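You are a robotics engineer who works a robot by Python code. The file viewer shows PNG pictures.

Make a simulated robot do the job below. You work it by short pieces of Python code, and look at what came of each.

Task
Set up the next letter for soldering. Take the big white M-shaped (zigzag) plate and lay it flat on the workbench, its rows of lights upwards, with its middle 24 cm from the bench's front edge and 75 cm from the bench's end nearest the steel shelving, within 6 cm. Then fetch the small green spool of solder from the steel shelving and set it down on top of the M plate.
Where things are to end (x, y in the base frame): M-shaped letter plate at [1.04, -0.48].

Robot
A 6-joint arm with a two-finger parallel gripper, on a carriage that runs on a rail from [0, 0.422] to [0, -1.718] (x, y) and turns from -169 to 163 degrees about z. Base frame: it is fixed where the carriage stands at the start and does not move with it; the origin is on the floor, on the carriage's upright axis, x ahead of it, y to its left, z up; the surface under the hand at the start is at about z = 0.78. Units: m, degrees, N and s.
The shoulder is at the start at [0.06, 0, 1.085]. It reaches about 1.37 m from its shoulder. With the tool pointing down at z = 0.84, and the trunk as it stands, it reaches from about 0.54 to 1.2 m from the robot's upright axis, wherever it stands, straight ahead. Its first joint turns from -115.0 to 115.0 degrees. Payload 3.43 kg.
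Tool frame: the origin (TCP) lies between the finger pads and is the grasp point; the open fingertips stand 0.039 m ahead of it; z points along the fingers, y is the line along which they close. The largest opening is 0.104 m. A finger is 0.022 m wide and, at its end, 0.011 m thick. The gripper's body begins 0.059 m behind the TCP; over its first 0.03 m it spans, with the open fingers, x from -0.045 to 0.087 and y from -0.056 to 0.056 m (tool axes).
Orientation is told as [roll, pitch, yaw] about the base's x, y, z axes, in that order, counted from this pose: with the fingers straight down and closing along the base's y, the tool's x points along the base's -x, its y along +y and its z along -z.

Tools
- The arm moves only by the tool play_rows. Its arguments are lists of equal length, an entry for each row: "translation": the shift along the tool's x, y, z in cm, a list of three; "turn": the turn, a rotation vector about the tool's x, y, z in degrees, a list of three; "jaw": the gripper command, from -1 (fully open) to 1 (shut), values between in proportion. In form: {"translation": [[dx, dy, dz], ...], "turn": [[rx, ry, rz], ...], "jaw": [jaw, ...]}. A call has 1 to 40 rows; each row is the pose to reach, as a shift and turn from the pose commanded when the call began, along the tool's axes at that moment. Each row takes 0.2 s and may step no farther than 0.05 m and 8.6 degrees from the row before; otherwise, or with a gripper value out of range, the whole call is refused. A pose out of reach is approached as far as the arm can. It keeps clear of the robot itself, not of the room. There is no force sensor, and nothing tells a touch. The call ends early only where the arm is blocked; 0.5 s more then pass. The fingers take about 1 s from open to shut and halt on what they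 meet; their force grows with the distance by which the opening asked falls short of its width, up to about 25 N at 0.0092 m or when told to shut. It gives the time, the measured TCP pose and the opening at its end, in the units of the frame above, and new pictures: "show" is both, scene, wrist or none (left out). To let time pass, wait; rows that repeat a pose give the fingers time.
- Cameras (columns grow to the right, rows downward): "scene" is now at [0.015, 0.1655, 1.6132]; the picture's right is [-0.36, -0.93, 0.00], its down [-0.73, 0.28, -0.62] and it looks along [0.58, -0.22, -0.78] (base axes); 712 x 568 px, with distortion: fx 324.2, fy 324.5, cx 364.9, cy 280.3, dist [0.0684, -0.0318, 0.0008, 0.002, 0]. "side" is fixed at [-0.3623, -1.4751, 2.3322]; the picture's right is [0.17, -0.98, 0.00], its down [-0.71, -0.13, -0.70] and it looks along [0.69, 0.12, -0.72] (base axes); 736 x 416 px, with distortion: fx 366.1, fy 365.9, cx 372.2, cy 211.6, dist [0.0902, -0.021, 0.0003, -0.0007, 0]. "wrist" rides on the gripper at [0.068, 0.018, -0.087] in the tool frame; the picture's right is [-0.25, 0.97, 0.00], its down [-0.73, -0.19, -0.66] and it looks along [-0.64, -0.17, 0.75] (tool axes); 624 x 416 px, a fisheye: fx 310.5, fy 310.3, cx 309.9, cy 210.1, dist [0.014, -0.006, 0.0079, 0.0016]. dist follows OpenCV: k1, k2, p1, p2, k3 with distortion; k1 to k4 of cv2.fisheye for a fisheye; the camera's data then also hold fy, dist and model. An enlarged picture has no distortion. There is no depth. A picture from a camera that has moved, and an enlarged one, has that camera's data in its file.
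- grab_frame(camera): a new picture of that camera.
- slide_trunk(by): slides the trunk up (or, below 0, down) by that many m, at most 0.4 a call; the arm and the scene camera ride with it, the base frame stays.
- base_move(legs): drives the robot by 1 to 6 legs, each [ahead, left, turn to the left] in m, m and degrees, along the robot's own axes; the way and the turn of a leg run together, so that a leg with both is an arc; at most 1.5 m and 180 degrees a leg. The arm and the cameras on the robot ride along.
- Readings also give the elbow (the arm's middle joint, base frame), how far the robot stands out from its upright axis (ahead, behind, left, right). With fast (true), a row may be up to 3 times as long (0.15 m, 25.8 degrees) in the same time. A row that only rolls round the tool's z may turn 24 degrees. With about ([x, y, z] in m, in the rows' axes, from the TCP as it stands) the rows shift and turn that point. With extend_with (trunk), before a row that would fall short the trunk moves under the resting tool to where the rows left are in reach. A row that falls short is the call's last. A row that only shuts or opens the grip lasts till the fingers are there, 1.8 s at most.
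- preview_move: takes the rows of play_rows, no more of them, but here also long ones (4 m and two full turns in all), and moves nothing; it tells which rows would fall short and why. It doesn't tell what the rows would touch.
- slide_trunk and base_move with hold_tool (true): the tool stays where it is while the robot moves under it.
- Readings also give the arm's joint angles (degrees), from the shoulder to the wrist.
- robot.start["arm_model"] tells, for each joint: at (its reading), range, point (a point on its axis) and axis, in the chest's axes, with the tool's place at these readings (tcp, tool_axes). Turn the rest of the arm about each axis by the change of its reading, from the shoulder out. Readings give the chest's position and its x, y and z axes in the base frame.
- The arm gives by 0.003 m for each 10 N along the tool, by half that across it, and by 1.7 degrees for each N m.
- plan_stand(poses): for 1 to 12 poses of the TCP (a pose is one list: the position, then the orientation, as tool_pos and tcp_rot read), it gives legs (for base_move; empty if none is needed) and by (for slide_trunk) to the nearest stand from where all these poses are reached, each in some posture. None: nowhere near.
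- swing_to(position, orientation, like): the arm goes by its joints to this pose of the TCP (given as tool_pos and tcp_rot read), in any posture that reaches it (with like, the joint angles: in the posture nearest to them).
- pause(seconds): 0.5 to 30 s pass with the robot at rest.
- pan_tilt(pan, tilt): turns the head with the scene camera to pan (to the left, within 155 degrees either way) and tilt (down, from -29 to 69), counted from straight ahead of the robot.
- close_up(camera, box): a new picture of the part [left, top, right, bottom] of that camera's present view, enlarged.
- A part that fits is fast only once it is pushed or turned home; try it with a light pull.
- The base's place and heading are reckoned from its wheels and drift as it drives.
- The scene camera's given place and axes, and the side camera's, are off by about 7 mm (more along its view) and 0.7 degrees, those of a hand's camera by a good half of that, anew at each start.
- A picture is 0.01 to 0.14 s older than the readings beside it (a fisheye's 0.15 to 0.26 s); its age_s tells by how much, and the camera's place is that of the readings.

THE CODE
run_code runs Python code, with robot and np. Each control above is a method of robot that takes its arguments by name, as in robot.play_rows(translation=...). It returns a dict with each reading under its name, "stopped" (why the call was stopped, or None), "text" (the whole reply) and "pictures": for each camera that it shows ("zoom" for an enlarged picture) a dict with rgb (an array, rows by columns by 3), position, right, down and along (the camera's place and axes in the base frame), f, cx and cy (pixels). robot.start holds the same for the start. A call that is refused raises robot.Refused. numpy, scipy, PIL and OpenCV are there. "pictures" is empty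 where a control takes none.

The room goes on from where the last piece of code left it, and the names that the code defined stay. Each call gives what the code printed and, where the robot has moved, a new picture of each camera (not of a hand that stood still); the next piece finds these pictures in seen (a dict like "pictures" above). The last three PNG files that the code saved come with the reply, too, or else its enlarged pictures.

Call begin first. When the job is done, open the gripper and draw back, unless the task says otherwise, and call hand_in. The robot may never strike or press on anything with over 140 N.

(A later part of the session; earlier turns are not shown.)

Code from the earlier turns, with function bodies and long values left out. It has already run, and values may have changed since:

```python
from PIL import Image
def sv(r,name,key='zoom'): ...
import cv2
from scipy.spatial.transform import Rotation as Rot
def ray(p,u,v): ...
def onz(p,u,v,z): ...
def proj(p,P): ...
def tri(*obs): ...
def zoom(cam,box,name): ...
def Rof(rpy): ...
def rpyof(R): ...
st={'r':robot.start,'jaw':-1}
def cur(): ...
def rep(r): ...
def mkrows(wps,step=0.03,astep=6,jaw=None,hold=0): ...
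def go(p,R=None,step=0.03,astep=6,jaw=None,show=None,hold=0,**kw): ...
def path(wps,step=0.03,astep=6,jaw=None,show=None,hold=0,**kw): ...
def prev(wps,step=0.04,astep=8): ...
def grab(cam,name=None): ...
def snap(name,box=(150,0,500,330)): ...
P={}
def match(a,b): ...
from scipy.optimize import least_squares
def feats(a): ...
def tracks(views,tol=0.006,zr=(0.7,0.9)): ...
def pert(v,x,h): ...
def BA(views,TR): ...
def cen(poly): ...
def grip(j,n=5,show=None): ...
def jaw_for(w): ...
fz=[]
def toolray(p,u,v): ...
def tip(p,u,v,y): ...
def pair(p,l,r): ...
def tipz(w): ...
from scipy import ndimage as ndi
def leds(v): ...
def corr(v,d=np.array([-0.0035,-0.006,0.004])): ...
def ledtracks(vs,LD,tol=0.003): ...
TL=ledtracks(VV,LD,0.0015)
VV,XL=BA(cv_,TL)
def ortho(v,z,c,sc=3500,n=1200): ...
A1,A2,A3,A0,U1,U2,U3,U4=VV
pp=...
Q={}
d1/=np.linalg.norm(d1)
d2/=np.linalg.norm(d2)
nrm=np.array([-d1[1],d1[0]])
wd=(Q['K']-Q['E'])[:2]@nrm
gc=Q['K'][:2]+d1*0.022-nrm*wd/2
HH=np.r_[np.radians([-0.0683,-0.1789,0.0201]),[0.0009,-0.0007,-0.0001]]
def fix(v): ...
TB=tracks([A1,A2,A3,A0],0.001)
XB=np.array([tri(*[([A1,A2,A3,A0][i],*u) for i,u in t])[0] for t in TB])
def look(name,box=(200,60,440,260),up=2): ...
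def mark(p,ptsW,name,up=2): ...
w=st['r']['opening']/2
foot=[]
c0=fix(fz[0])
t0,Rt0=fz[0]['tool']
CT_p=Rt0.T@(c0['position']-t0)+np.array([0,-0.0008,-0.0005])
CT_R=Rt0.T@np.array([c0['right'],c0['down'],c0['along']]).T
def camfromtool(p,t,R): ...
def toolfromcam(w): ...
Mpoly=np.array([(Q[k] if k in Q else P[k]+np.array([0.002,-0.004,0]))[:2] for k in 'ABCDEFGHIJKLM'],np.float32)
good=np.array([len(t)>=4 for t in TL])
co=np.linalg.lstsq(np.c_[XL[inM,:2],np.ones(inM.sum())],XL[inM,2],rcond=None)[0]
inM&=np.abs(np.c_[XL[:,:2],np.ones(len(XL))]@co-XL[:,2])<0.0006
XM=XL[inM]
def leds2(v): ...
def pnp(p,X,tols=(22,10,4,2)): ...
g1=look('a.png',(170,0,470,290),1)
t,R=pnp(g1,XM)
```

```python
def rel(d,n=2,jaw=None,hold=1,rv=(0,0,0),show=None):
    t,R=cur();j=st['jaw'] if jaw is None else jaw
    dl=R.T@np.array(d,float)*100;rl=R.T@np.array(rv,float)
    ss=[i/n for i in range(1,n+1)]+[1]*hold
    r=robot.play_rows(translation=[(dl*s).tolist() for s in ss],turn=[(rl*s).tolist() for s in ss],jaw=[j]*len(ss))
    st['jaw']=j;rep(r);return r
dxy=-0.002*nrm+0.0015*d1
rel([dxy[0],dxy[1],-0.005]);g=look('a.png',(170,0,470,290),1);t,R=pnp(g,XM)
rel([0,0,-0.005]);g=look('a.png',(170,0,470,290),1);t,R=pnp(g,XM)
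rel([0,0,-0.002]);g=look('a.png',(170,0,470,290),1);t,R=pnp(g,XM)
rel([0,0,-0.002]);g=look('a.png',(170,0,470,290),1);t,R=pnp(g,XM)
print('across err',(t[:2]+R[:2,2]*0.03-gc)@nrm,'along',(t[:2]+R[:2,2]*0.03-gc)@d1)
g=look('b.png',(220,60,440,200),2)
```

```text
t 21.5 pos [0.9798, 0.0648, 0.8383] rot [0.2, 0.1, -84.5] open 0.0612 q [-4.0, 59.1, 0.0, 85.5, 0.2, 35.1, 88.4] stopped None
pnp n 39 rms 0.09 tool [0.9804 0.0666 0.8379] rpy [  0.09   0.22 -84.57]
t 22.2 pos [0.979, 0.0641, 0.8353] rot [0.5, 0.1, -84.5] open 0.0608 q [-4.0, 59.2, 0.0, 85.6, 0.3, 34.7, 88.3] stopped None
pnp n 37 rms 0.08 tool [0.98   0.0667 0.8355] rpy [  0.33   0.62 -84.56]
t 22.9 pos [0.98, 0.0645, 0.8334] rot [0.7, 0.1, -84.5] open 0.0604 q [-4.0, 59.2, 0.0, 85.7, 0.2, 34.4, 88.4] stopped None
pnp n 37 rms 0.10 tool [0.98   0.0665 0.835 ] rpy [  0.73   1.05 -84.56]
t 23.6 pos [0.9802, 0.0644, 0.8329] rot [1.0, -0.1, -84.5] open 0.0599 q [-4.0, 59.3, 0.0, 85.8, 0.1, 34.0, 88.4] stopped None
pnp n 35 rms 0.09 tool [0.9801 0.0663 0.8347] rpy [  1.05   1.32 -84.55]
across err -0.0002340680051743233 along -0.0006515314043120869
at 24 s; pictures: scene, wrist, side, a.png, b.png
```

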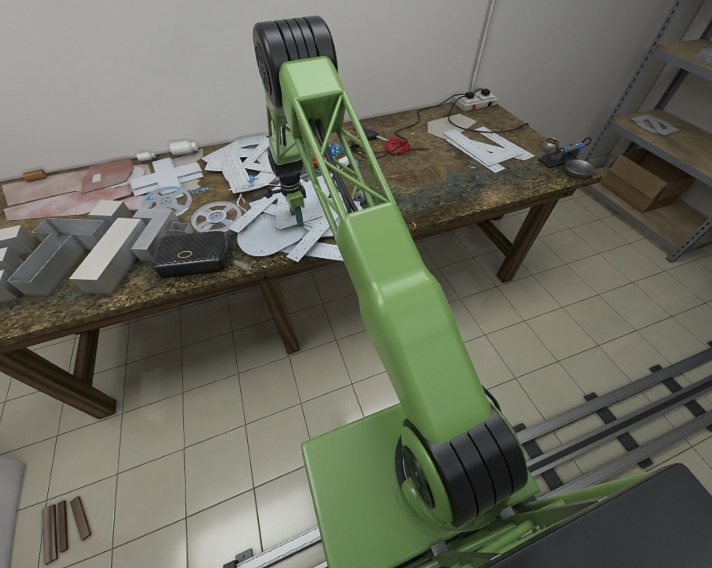

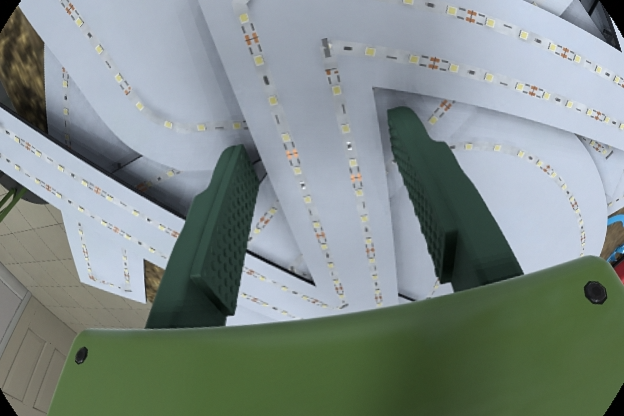

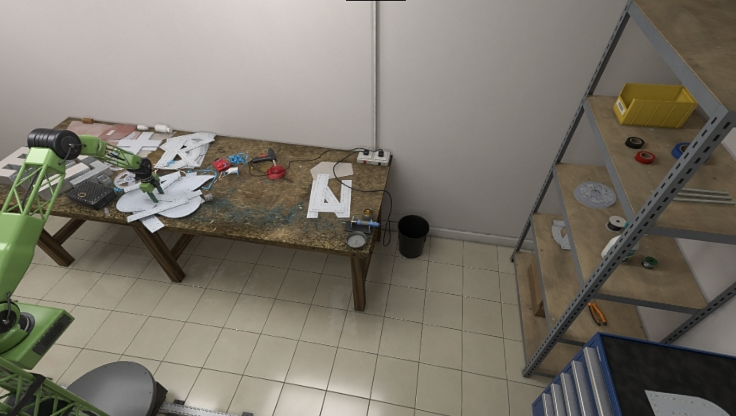

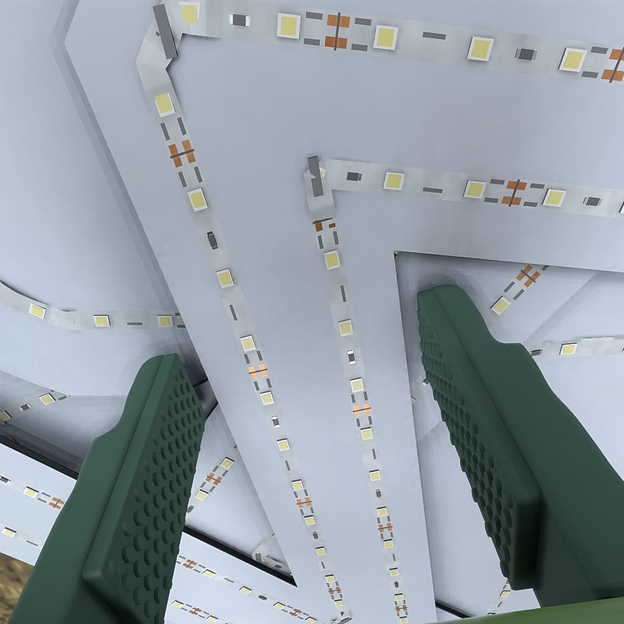

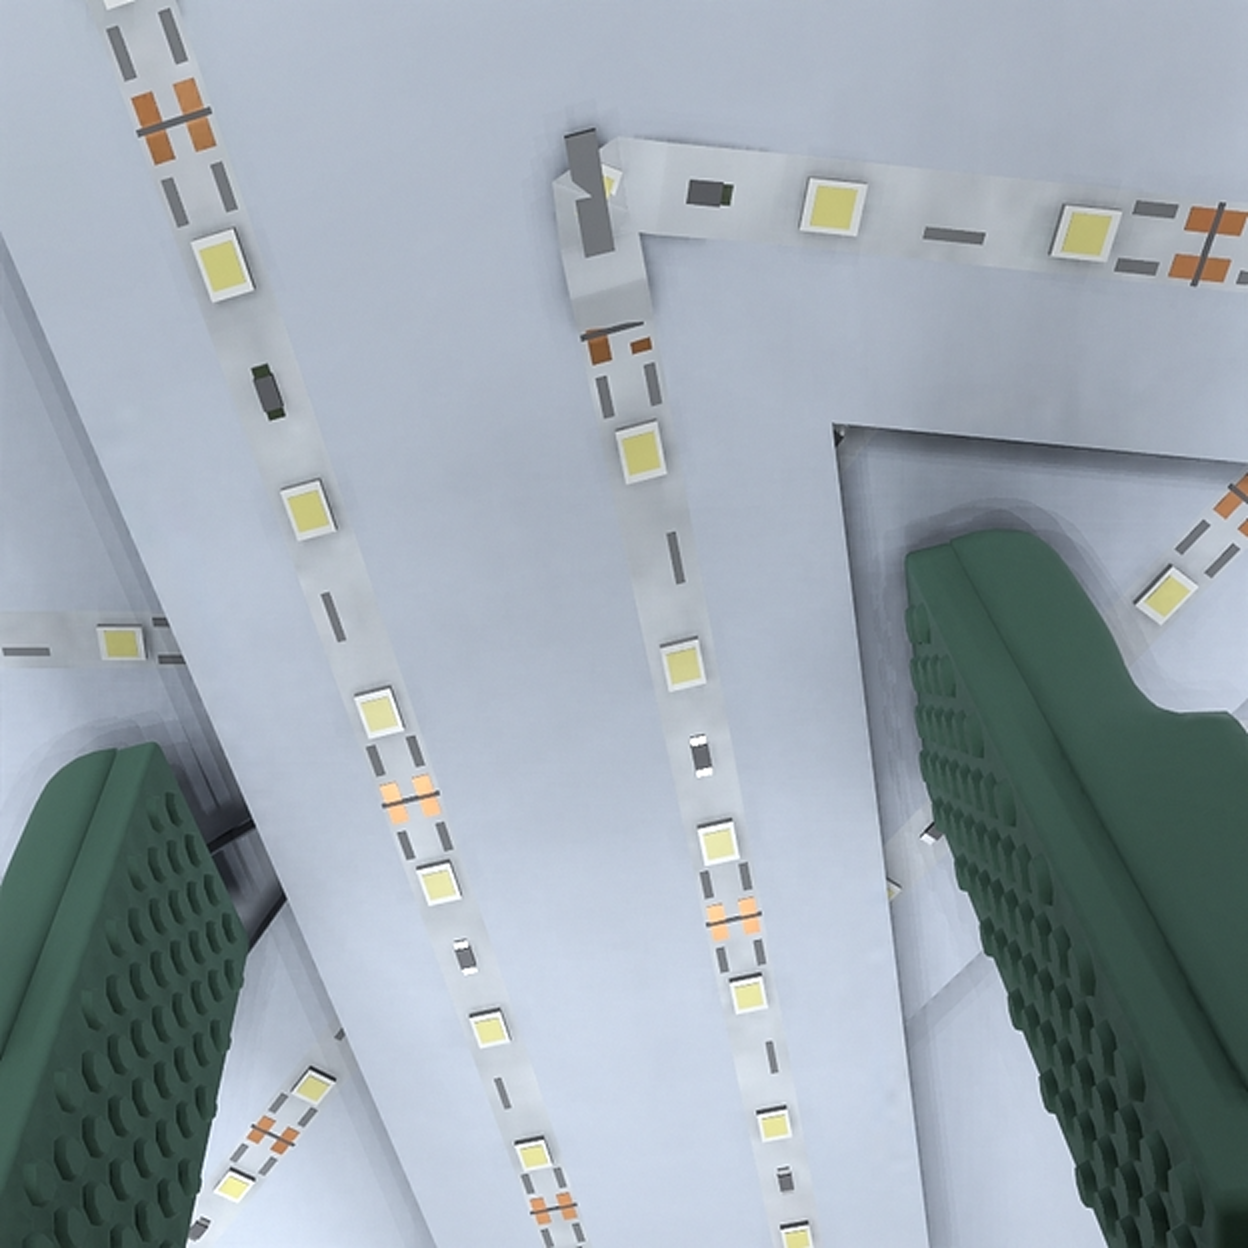

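```python
gg=look('a.png',(60,0,600,330),1)
outM=np.array([cv2.pointPolygonTest(Mpoly,(float(x[0]),float(x[1])),True)<-0.003 for x in XL])&good
XO=XL[outM]
tM,RM=pnp(gg,XM,(14,8,4,2))
tO,RO=pnp(camfromtool(gg,tM,RM),XO,(8,5,3,1.5))
print(toolfromcam(gg)[0],rpyof(toolfromcam(gg)[1]))
s1=zoom('scene',[265,185,325,240],'b.png')
s2=zoom('side',[125,165,185,210],'c.png')
```

```text
pnp n 28 rms 0.12 tool [0.9801 0.0663 0.8349] rpy [  1.02   1.25 -84.59]
pnp n 18 rms 0.20 tool [0.9806 0.0664 0.8344] rpy [  0.81   0.83 -84.67]
[0.98   0.0668 0.8352] [  0.7872  -0.0211 -84.4149]
at 24 s; pictures: a.png, b.png, c.png
```

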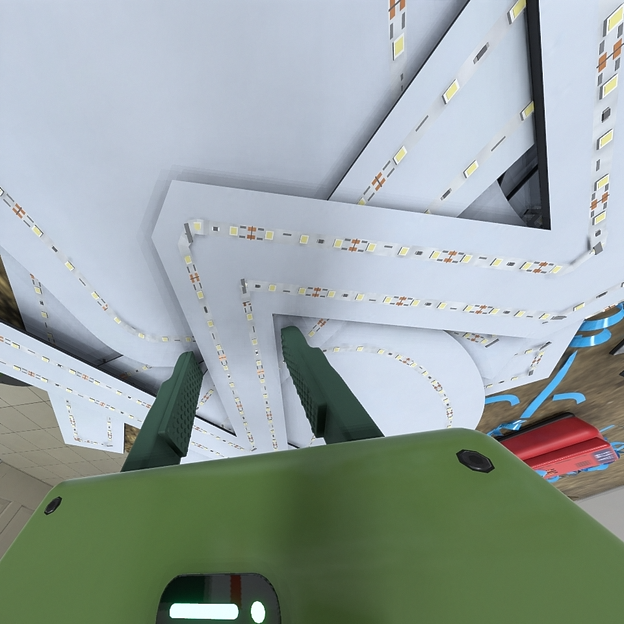

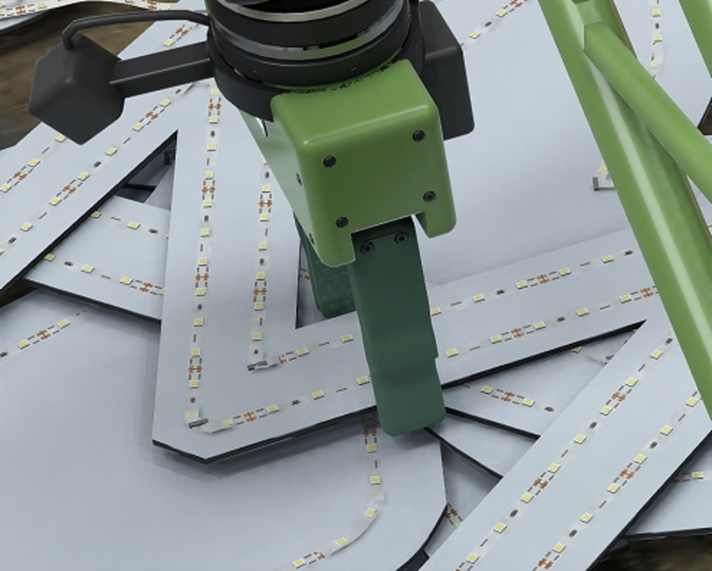

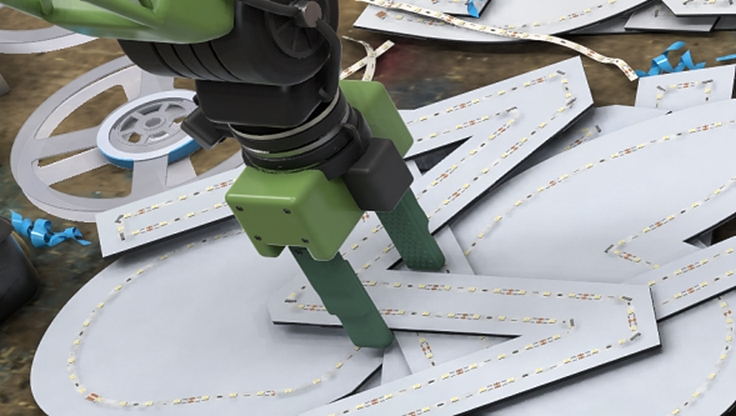

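```python
def reg(p,X,uv0,X0,name,tols=(10,6,3,2)):
    w=dict(p);d=np.array(uv0)-proj(p,X0);w['cx']+=d[0];w['cy']+=d[1]
    U=leds2(p)
    for tol in tols:
        pr=np.array([proj(w,x) for x in X]);d=np.linalg.norm(pr[:,None]-U[None],axis=2);j=d.argmin(1);ok=d.min(1)<tol
        f=lambda x:np.r_[(np.array([proj(pert(w,x,np.zeros(6)),y) for y in X[ok]])-U[j[ok]]).ravel(),x[3:]/0.01]
        s=least_squares(f,np.zeros(6),loss='soft_l1',x_scale=0.001);w=pert(w,s.x,np.zeros(6))
    print(len(U),ok.sum(),np.sqrt(np.mean(s.fun**2)));return w
S1=reg(s1,XL[good],(296,327),Q['K'],'');S2=reg(s2,XL[good],(388,269),Q['K'],'')
pts_=[]
for sx in(-.011,.011):
    for sy in(-0.041,-0.03,0.03,0.041):
        pts_.append(tO+RO@np.array([sx,sy,0.030]))
pts_+=[Q['K'],Q['E'],Q['F'],Q['D']]
mark(S1,pts_,'a.png');mark(S2,pts_,'b.png')
```

```text
86 61 0.4088809009680929
150 95 0.2758012280855436
at 24 s; pictures: a.png, b.png
```

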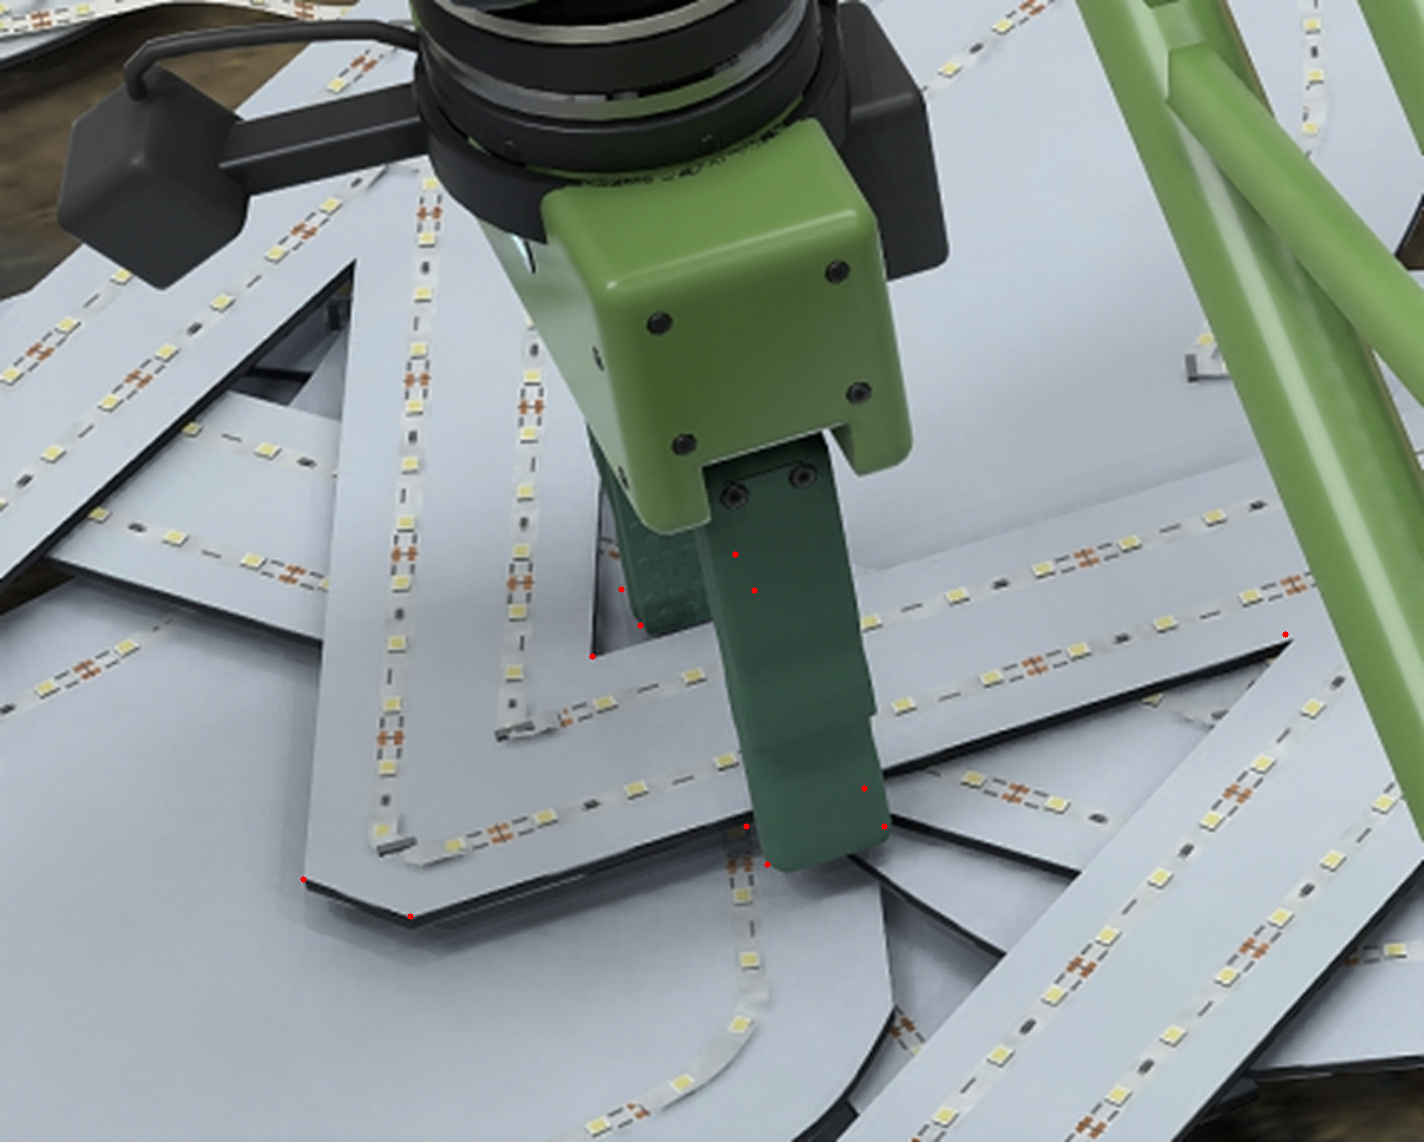

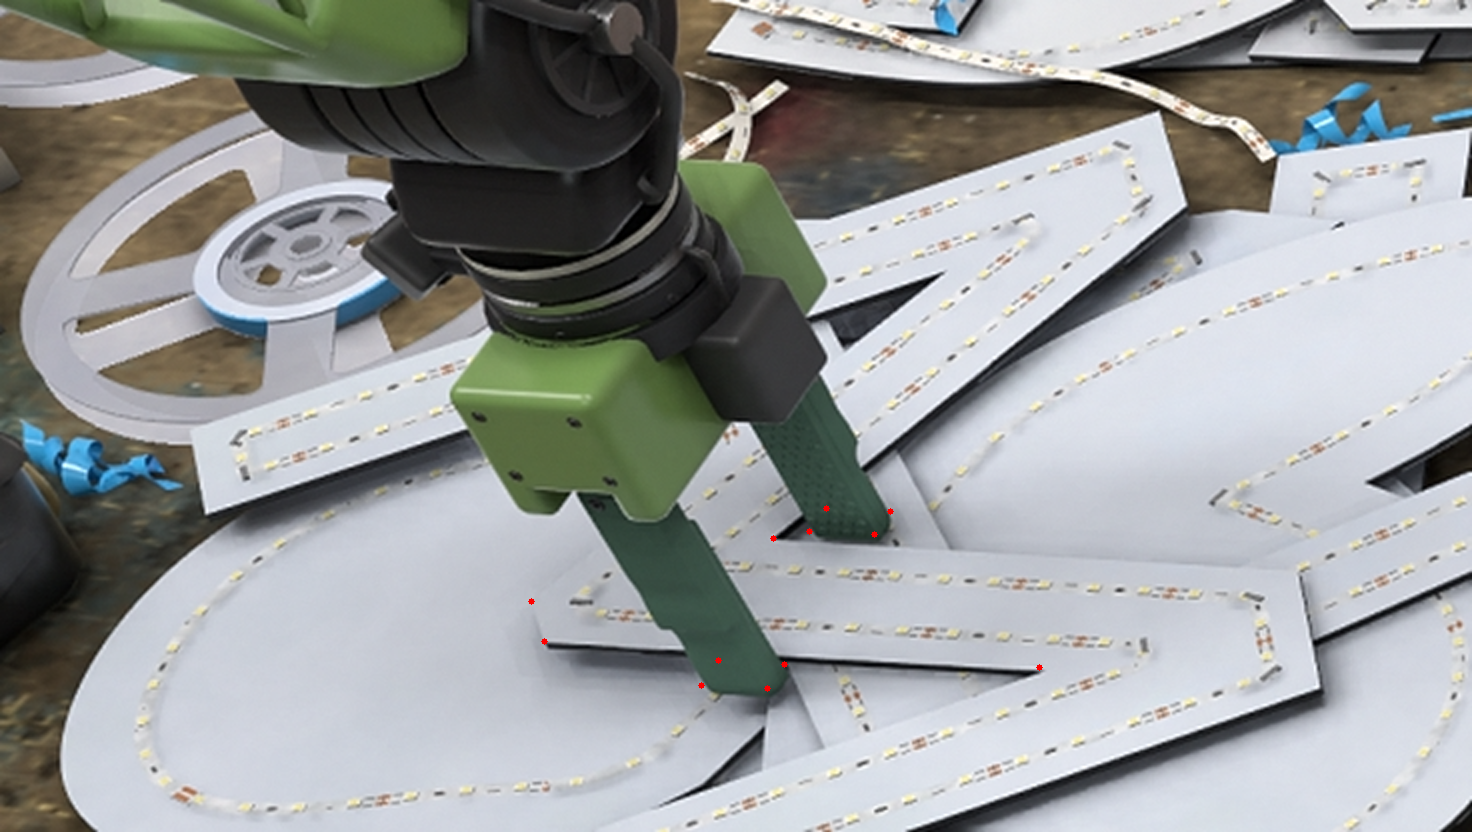

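```python
rel([0,0,0.002],n=1,hold=0)
grip(jaw_for(0.0445),6)
g=look('a.png',(170,0,470,290),1);t,R=pnp(camfromtool(g,tM,RM),XM);pnp(camfromtool(g,tO,RO),XO,(8,5,3,1.5))
s1=zoom('scene',[265,185,325,240],'b.png')
s2=zoom('side',[125,165,185,210],'c.png')
```

```text
t 24.0 pos [0.9803, 0.0643, 0.8331] rot [0.9, -0.1, -84.5] open 0.0599 q [-4.0, 59.2, 0.0, 85.7, 0.1, 34.1, 88.4] stopped None
t 25.9 pos [0.9797, 0.0646, 0.8339] rot [0.5, 0.2, -84.5] open 0.0513 q [-4.0, 59.4, 0.0, 85.4, 0.4, 34.7, 88.2] stopped None
pnp n 34 rms 0.11 tool [0.981  0.0675 0.8334] rpy [  0.49   0.76 -85.05]
pnp n 4 rms 0.19 tool [0.9801 0.067  0.833 ] rpy [  0.8    0.2  -84.37]
at 26 s; pictures: scene, wrist, side, a.png, b.png, c.png
```

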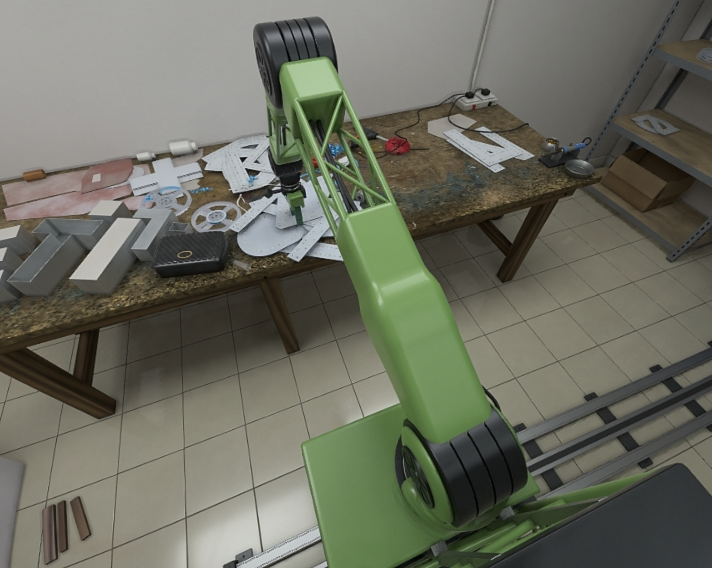

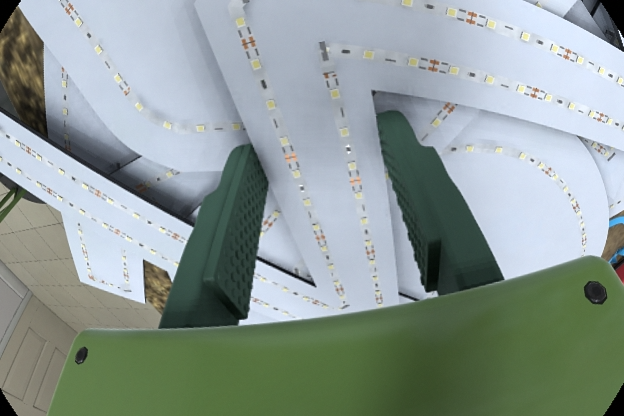

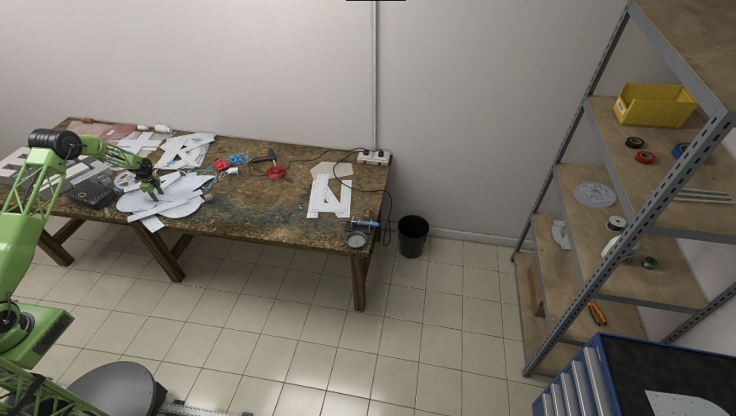

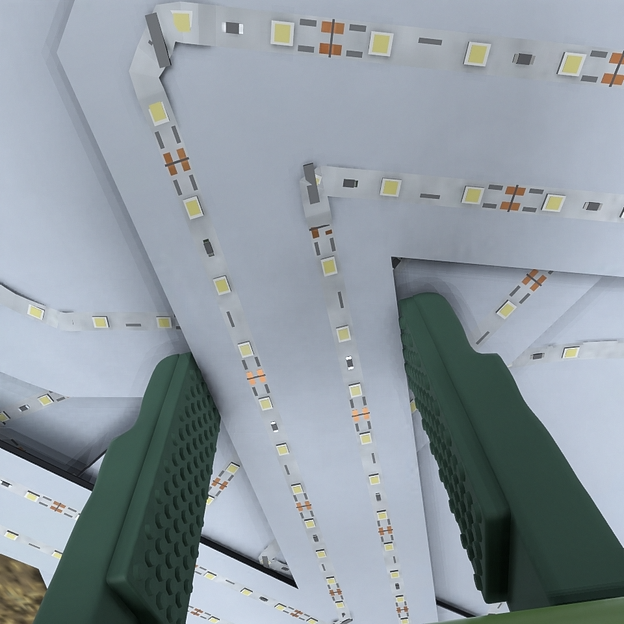

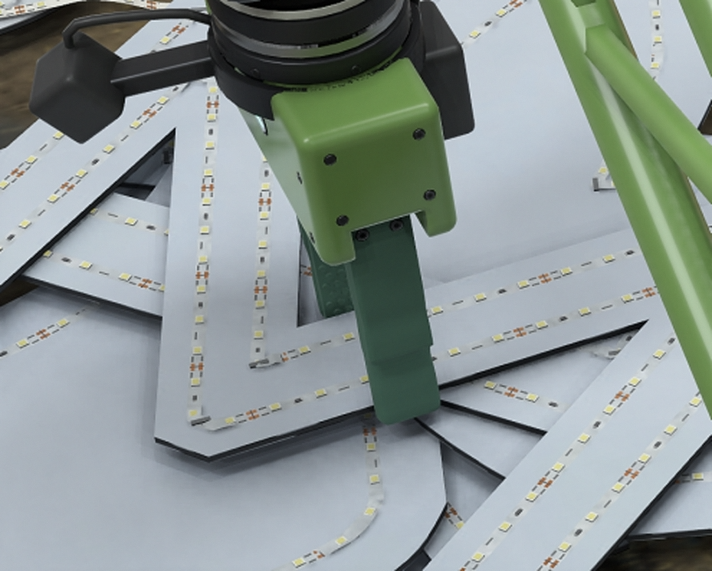

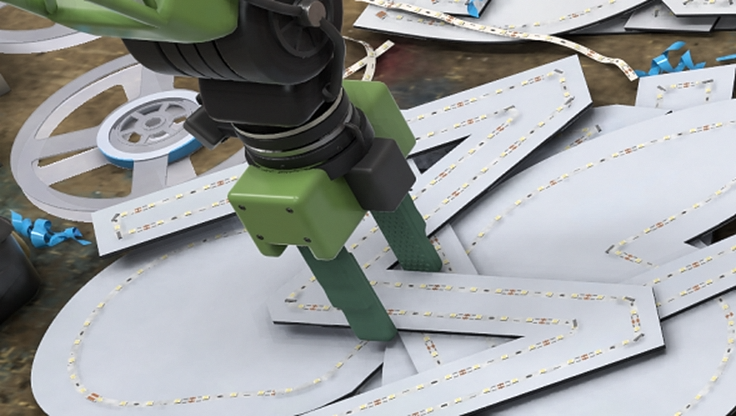

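```python
tG,RG=t,R
rel([0,0,0.012],n=4,hold=2)
g=look('a.png',(170,0,470,290),1);pnp(camfromtool(g,tG,RG),XM)
r=robot.pause(seconds=4);rep(r)
g=look('a.png',(170,0,470,290),1);pnp(camfromtool(g,tG,RG),XM)
s1=zoom('scene',[225,165,375,275],'b.png')
s2=zoom('side',[110,160,220,240],'c.png')
```

```text
t 27.2 pos [0.9788, 0.0641, 0.8429] rot [0.3, 0.2, -84.5] open 0.0513 q [-4.0, 58.7, 0.0, 85.5, 0.4, 35.5, 88.1] stopped None
pnp n 34 rms 0.11 tool [0.981  0.0675 0.8335] rpy [  0.49   0.76 -85.05]
t 31.2 pos [0.9788, 0.0641, 0.8428] rot [0.3, 0.2, -84.5] open 0.0513 q [-4.0, 58.7, 0.0, 85.5, 0.4, 35.4, 88.1] stopped None
pnp n 34 rms 0.10 tool [0.981  0.0675 0.8335] rpy [  0.49   0.78 -85.05]
at 31 s; pictures: scene, wrist, side, a.png, b.png, c.png
```

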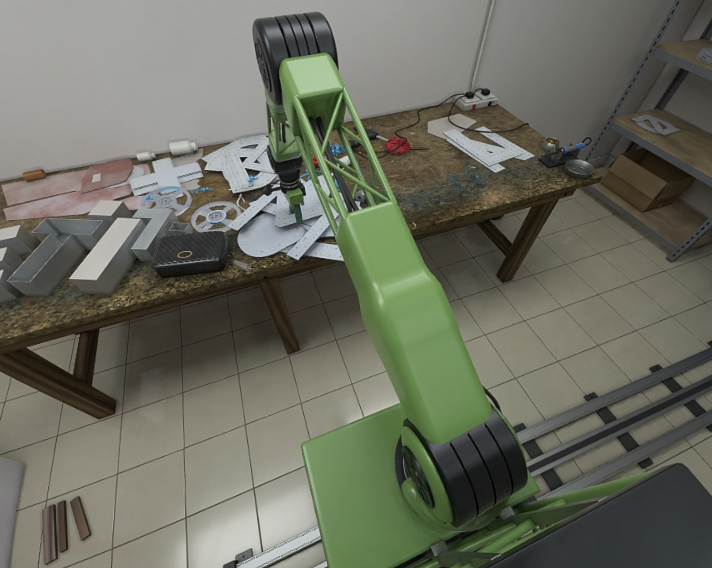

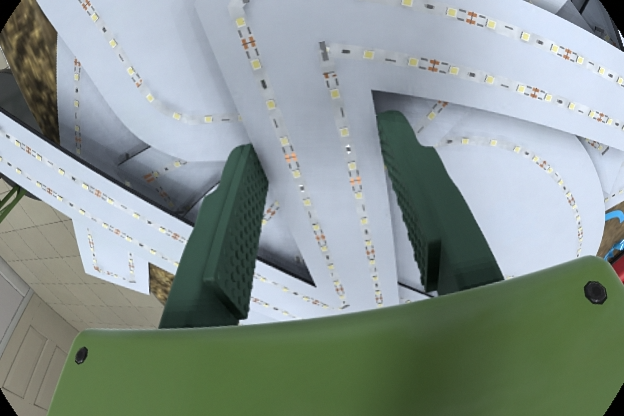

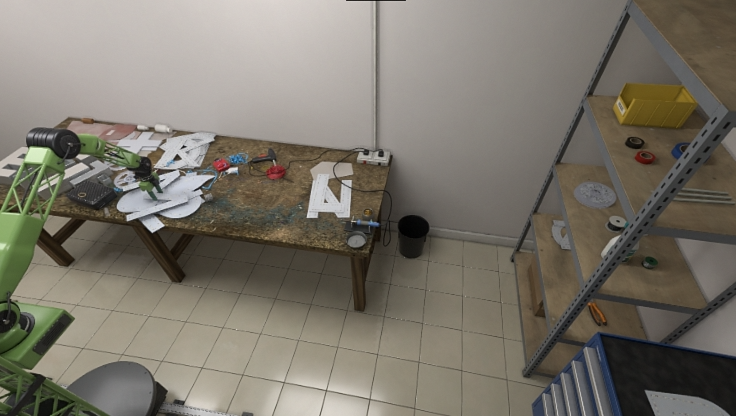

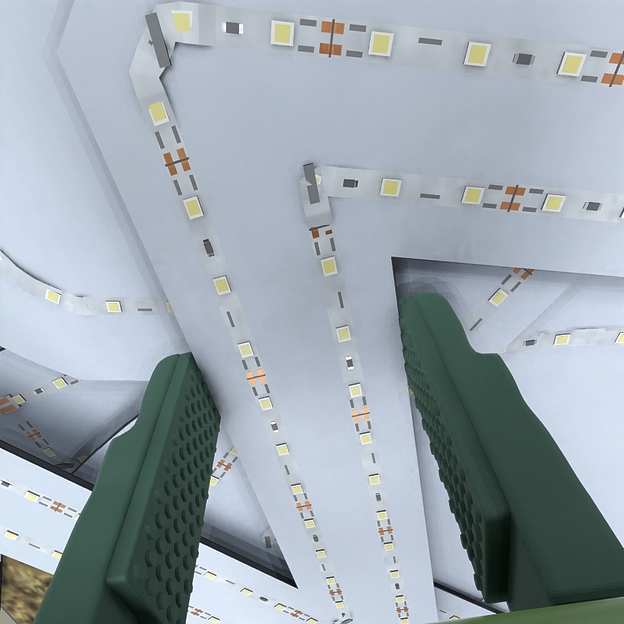

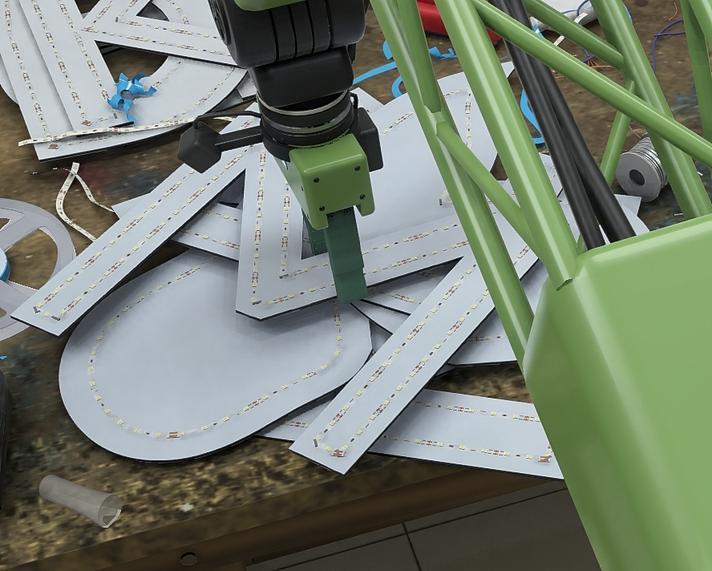

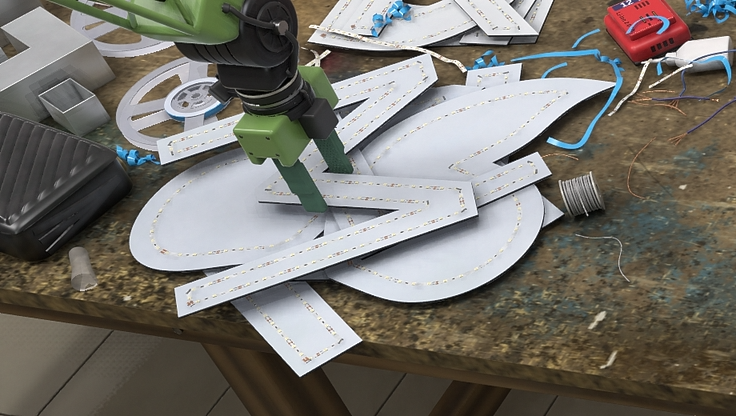

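```python
rel([0,0,0.045],n=6,hold=1)
g=look('a.png',(170,0,470,290),1);pnp(camfromtool(g,tG,RG),XM)
Hc=np.array([0.768,0.116]);ang=np.degrees(np.arctan2(*(Q['I'][:2]-Hc)[::-1]));print(ang)
nM=np.array([-co[0],-co[1],1]);nM/=np.linalg.norm(nM)
Lv=Rot.from_rotvec(np.cross(nM,[0,0,1])).as_matrix()
RMn=Rot.from_euler('z',-ang,degrees=True).as_matrix()@Lv
M3=np.c_[Mpoly,np.c_[Mpoly,np.ones(13)]@co]
com=cen(Mpoly.astype(float))[1];com=np.r_[com,np.r_[com,1]@co]
loc=(M3-com)@RMn.T;print(loc.min(0),loc.max(0))
bb=(loc.min(0)+loc.max(0))/2;print('bbox centre rel com',bb)
tgt=np.array([1.04,-0.483,0.7775+0.0045])-np.r_[bb[:2]/2,0]
tT=tgt+RMn@(tG-com);RT=RMn@RG;print(tT,rpyof(RT))
s2=zoom('side',[190,150,320,250],'b.png')
Sd=dict(s2);
# register side view with the offset found on the LEDs
sref=zoom('side',[125,165,185,210],'t.png');duv=proj(S2,Q['K'])-proj(sref,Q['K']);print(duv)
Sd['cx']+=duv[0]*Sd['f']/sref['f'];Sd['cy']+=duv[1]*Sd['f']/sref['f']
im=Sd['rgb'].copy();cv2.polylines(im,[np.array([proj(Sd,x+tgt) for x in loc]).astype(np.int32)],True,(255,0,0),1);Image.fromarray(im).resize((im.shape[1]*2,im.shape[0]*2)).save('b.png')
```

```text
t 32.7 pos [0.9776, 0.0641, 0.8871] rot [0.3, 0.2, -84.5] open 0.0513 q [-4.0, 55.9, 0.0, 85.7, 0.4, 38.2, 88.2] stopped None
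pnp n 34 rms 0.10 tool [0.981  0.0675 0.8334] rpy [  0.49   0.77 -85.05]
-49.16855525191574
[-0.179  -0.1591 -0.    ] [0.1399 0.1652 0.    ]
bbox centre rel com [-0.0195  0.0031  0.    ]
[ 1.0416 -0.5134  0.8103] [ -0.4269  -0.4195 -35.8872]
[54.3539 -5.5499]
at 33 s; pictures: scene, wrist, side, a.png, t.png, b.png
```

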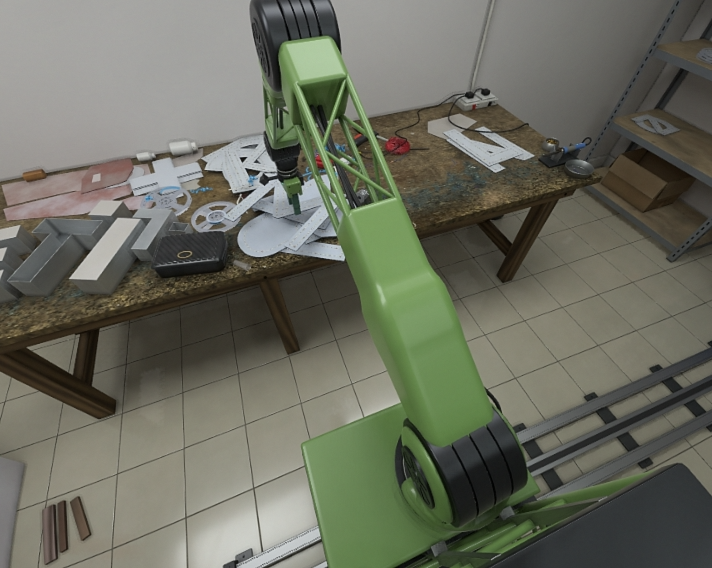

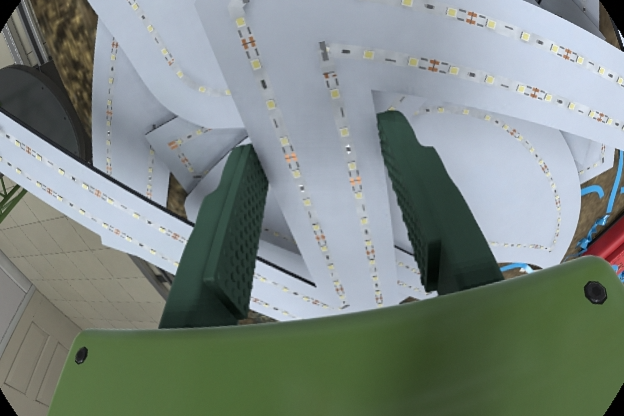

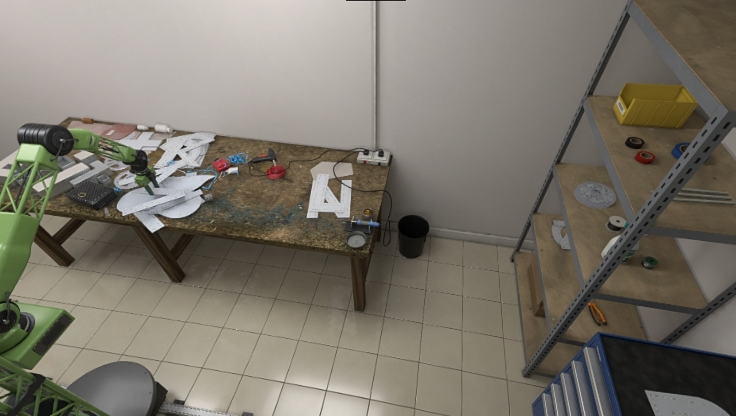

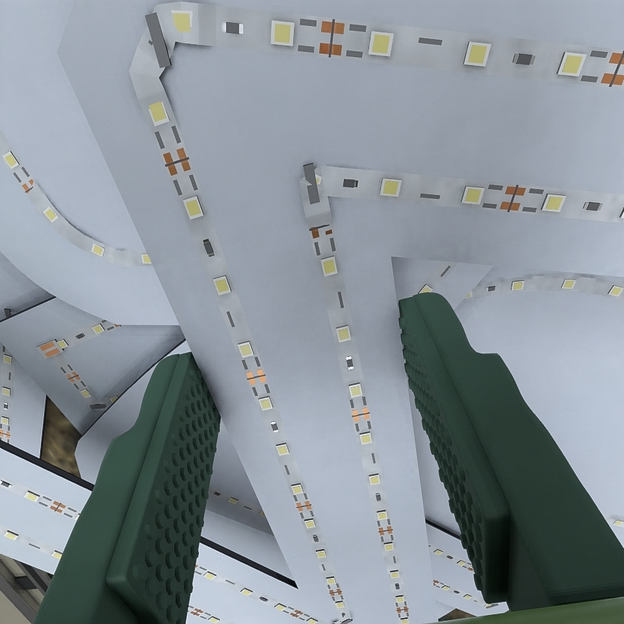

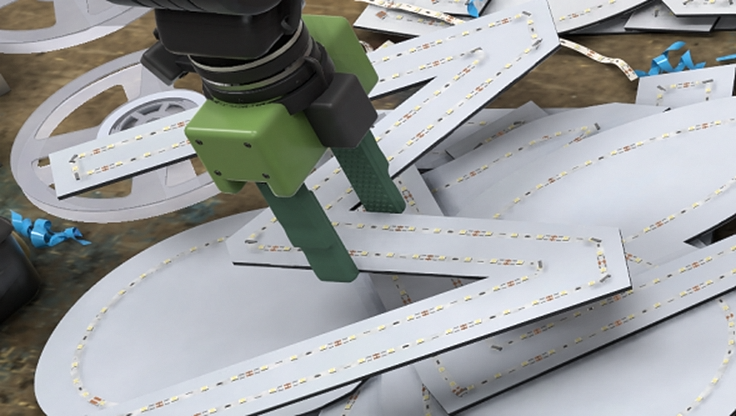

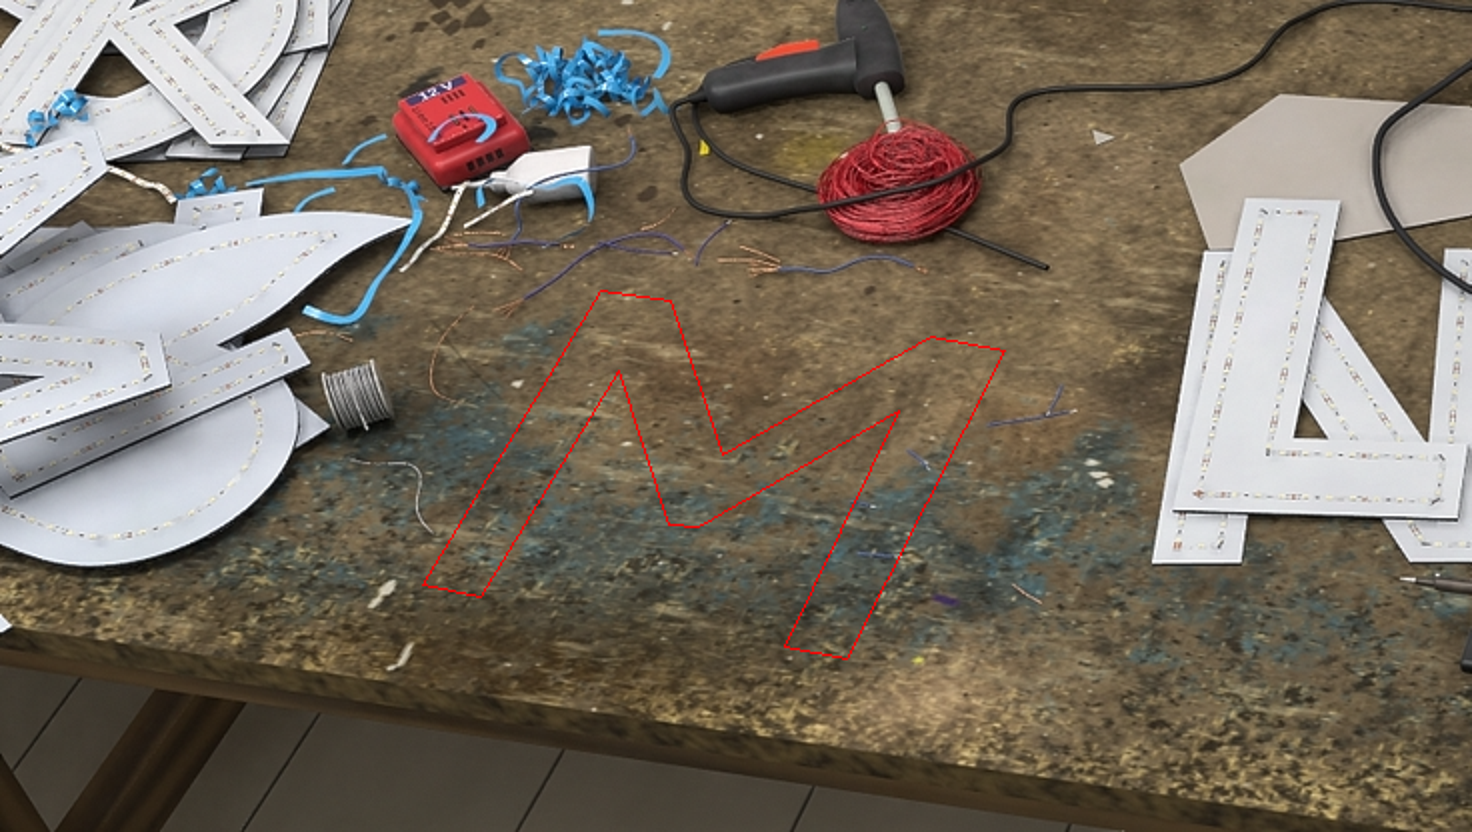

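```python
wps=[([0.98,0.02,0.897],None),([tT[0],tT[1],0.897],RT)]
prev(wps)
T,U,J=mkrows(wps,0.016,1.6);print(len(T))
if len(T)<=40:
    path(wps,0.016,1.6)
    g=look('a.png',(170,0,470,290),1);pnp(camfromtool(g,tG,RG),XM)
    s2=zoom('side',[190,150,320,250],'b.png')
```

```text
would fall short: row 13, 14, 15, 16 (row 13: the arm would meet the robot's body; short by 0.021 m and 2.0 degrees; no clear posture reaches the last pose from here; with extend_with the robot looks for a place from which the rows are in reach)
37
t 38.8 pos [1.0245, -0.3769, 0.8988] rot [-0.3, -0.6, -48.8] open 0.0513 q [21.2, 63.5, 0.0, 63.2, -0.6, 52.9, 27.9] stopped None
pnp n 34 rms 0.09 tool [0.981  0.0675 0.8334] rpy [  0.5    0.78 -85.04]
at 39 s; pictures: scene, wrist, side, a.png, b.png
```

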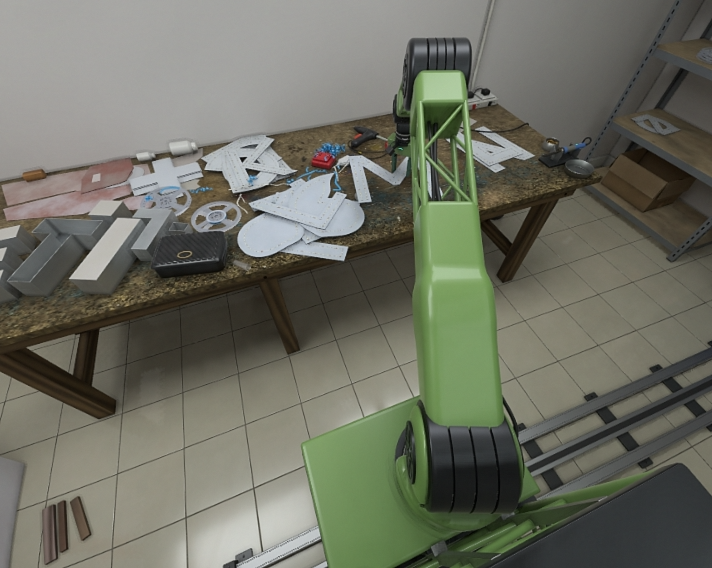

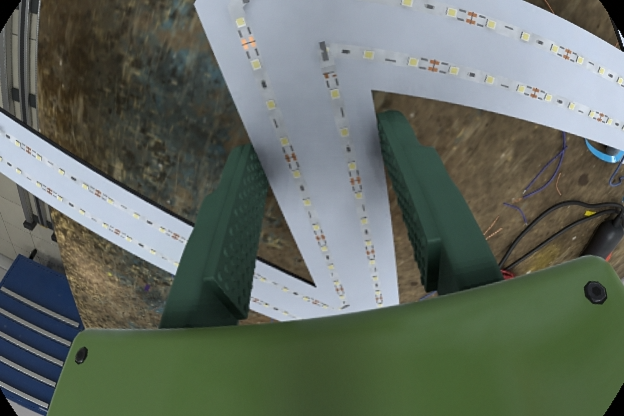

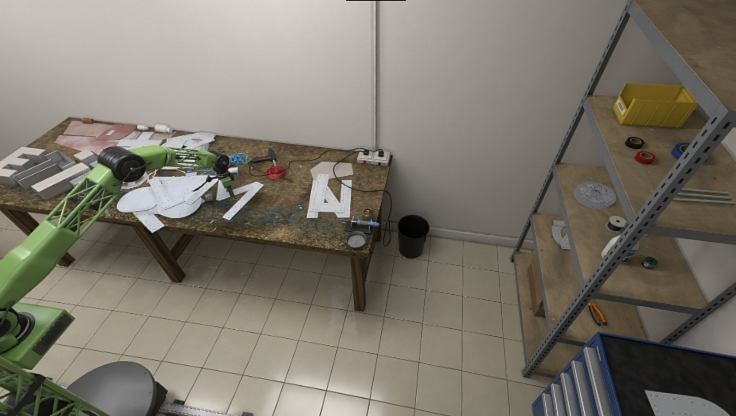

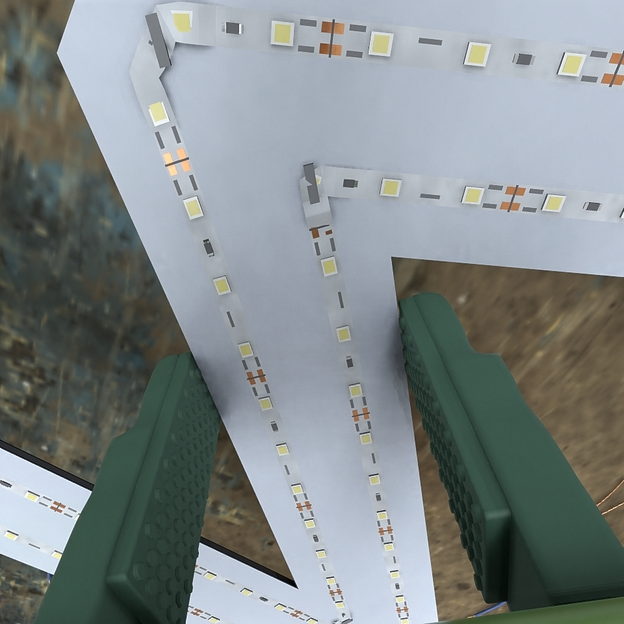

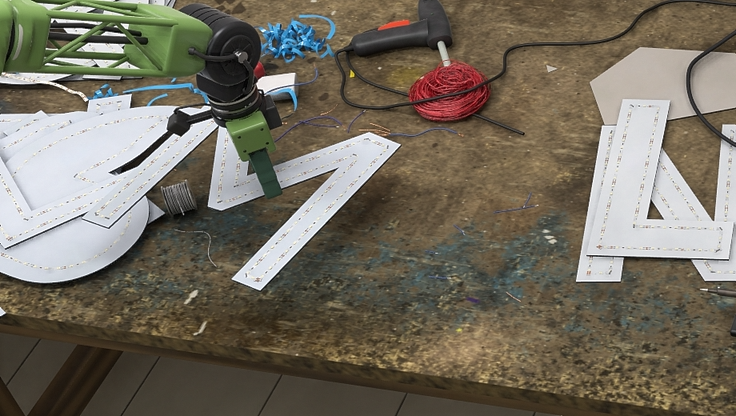

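```python
r=robot.base_move(legs=[[0,-0.42,0]],hold_tool=True);rep(r);print(r['text'])
g=look('a.png',(170,0,470,290),1);pnp(camfromtool(g,tG,RG),XM)
prev([([tT[0],tT[1],0.897],RT),(tT,RT)])
```

```text
t 47.5 pos [1.025, -0.3687, 0.8985] rot [-0.2, -0.2, -48.0] open 0.0513 q [-2.6, 58.2, 0.0, 77.4, -0.3, 44.4, 51.3] stopped None
clock: 47.5
tool_pos: [1.025, -0.3687, 0.8985]
tcp_rot: [-0.2, -0.2, -48.0]
opening: 0.0513
joint angles: [-2.6, 58.2, 0.0, 77.4, -0.3, 44.4, 51.3]
elbow: [0.6714, -0.3859, 1.4079]
trunk travel left (down, up): [-0.7, 0.29]
robot x, y, heading: [0.0012, -0.42, 0.3]
stands out: [1.086, 0.247, 1.071, 1.531]
chest position: [-0.0004, -0.4187, 1.0857]
chest axes: [[1.0, 0.0075, -0.0001], [-0.0075, 1.0, 0.0002], [0.0001, -0.0002, 1.0]]
head pan, tilt: [-21.2, 51.7]
pnp n 34 rms 0.08 tool [0.981  0.0675 0.8335] rpy [  0.5    0.79 -85.02]
every row is in reach
at 47 s; pictures: scene, wrist, side, a.png
```

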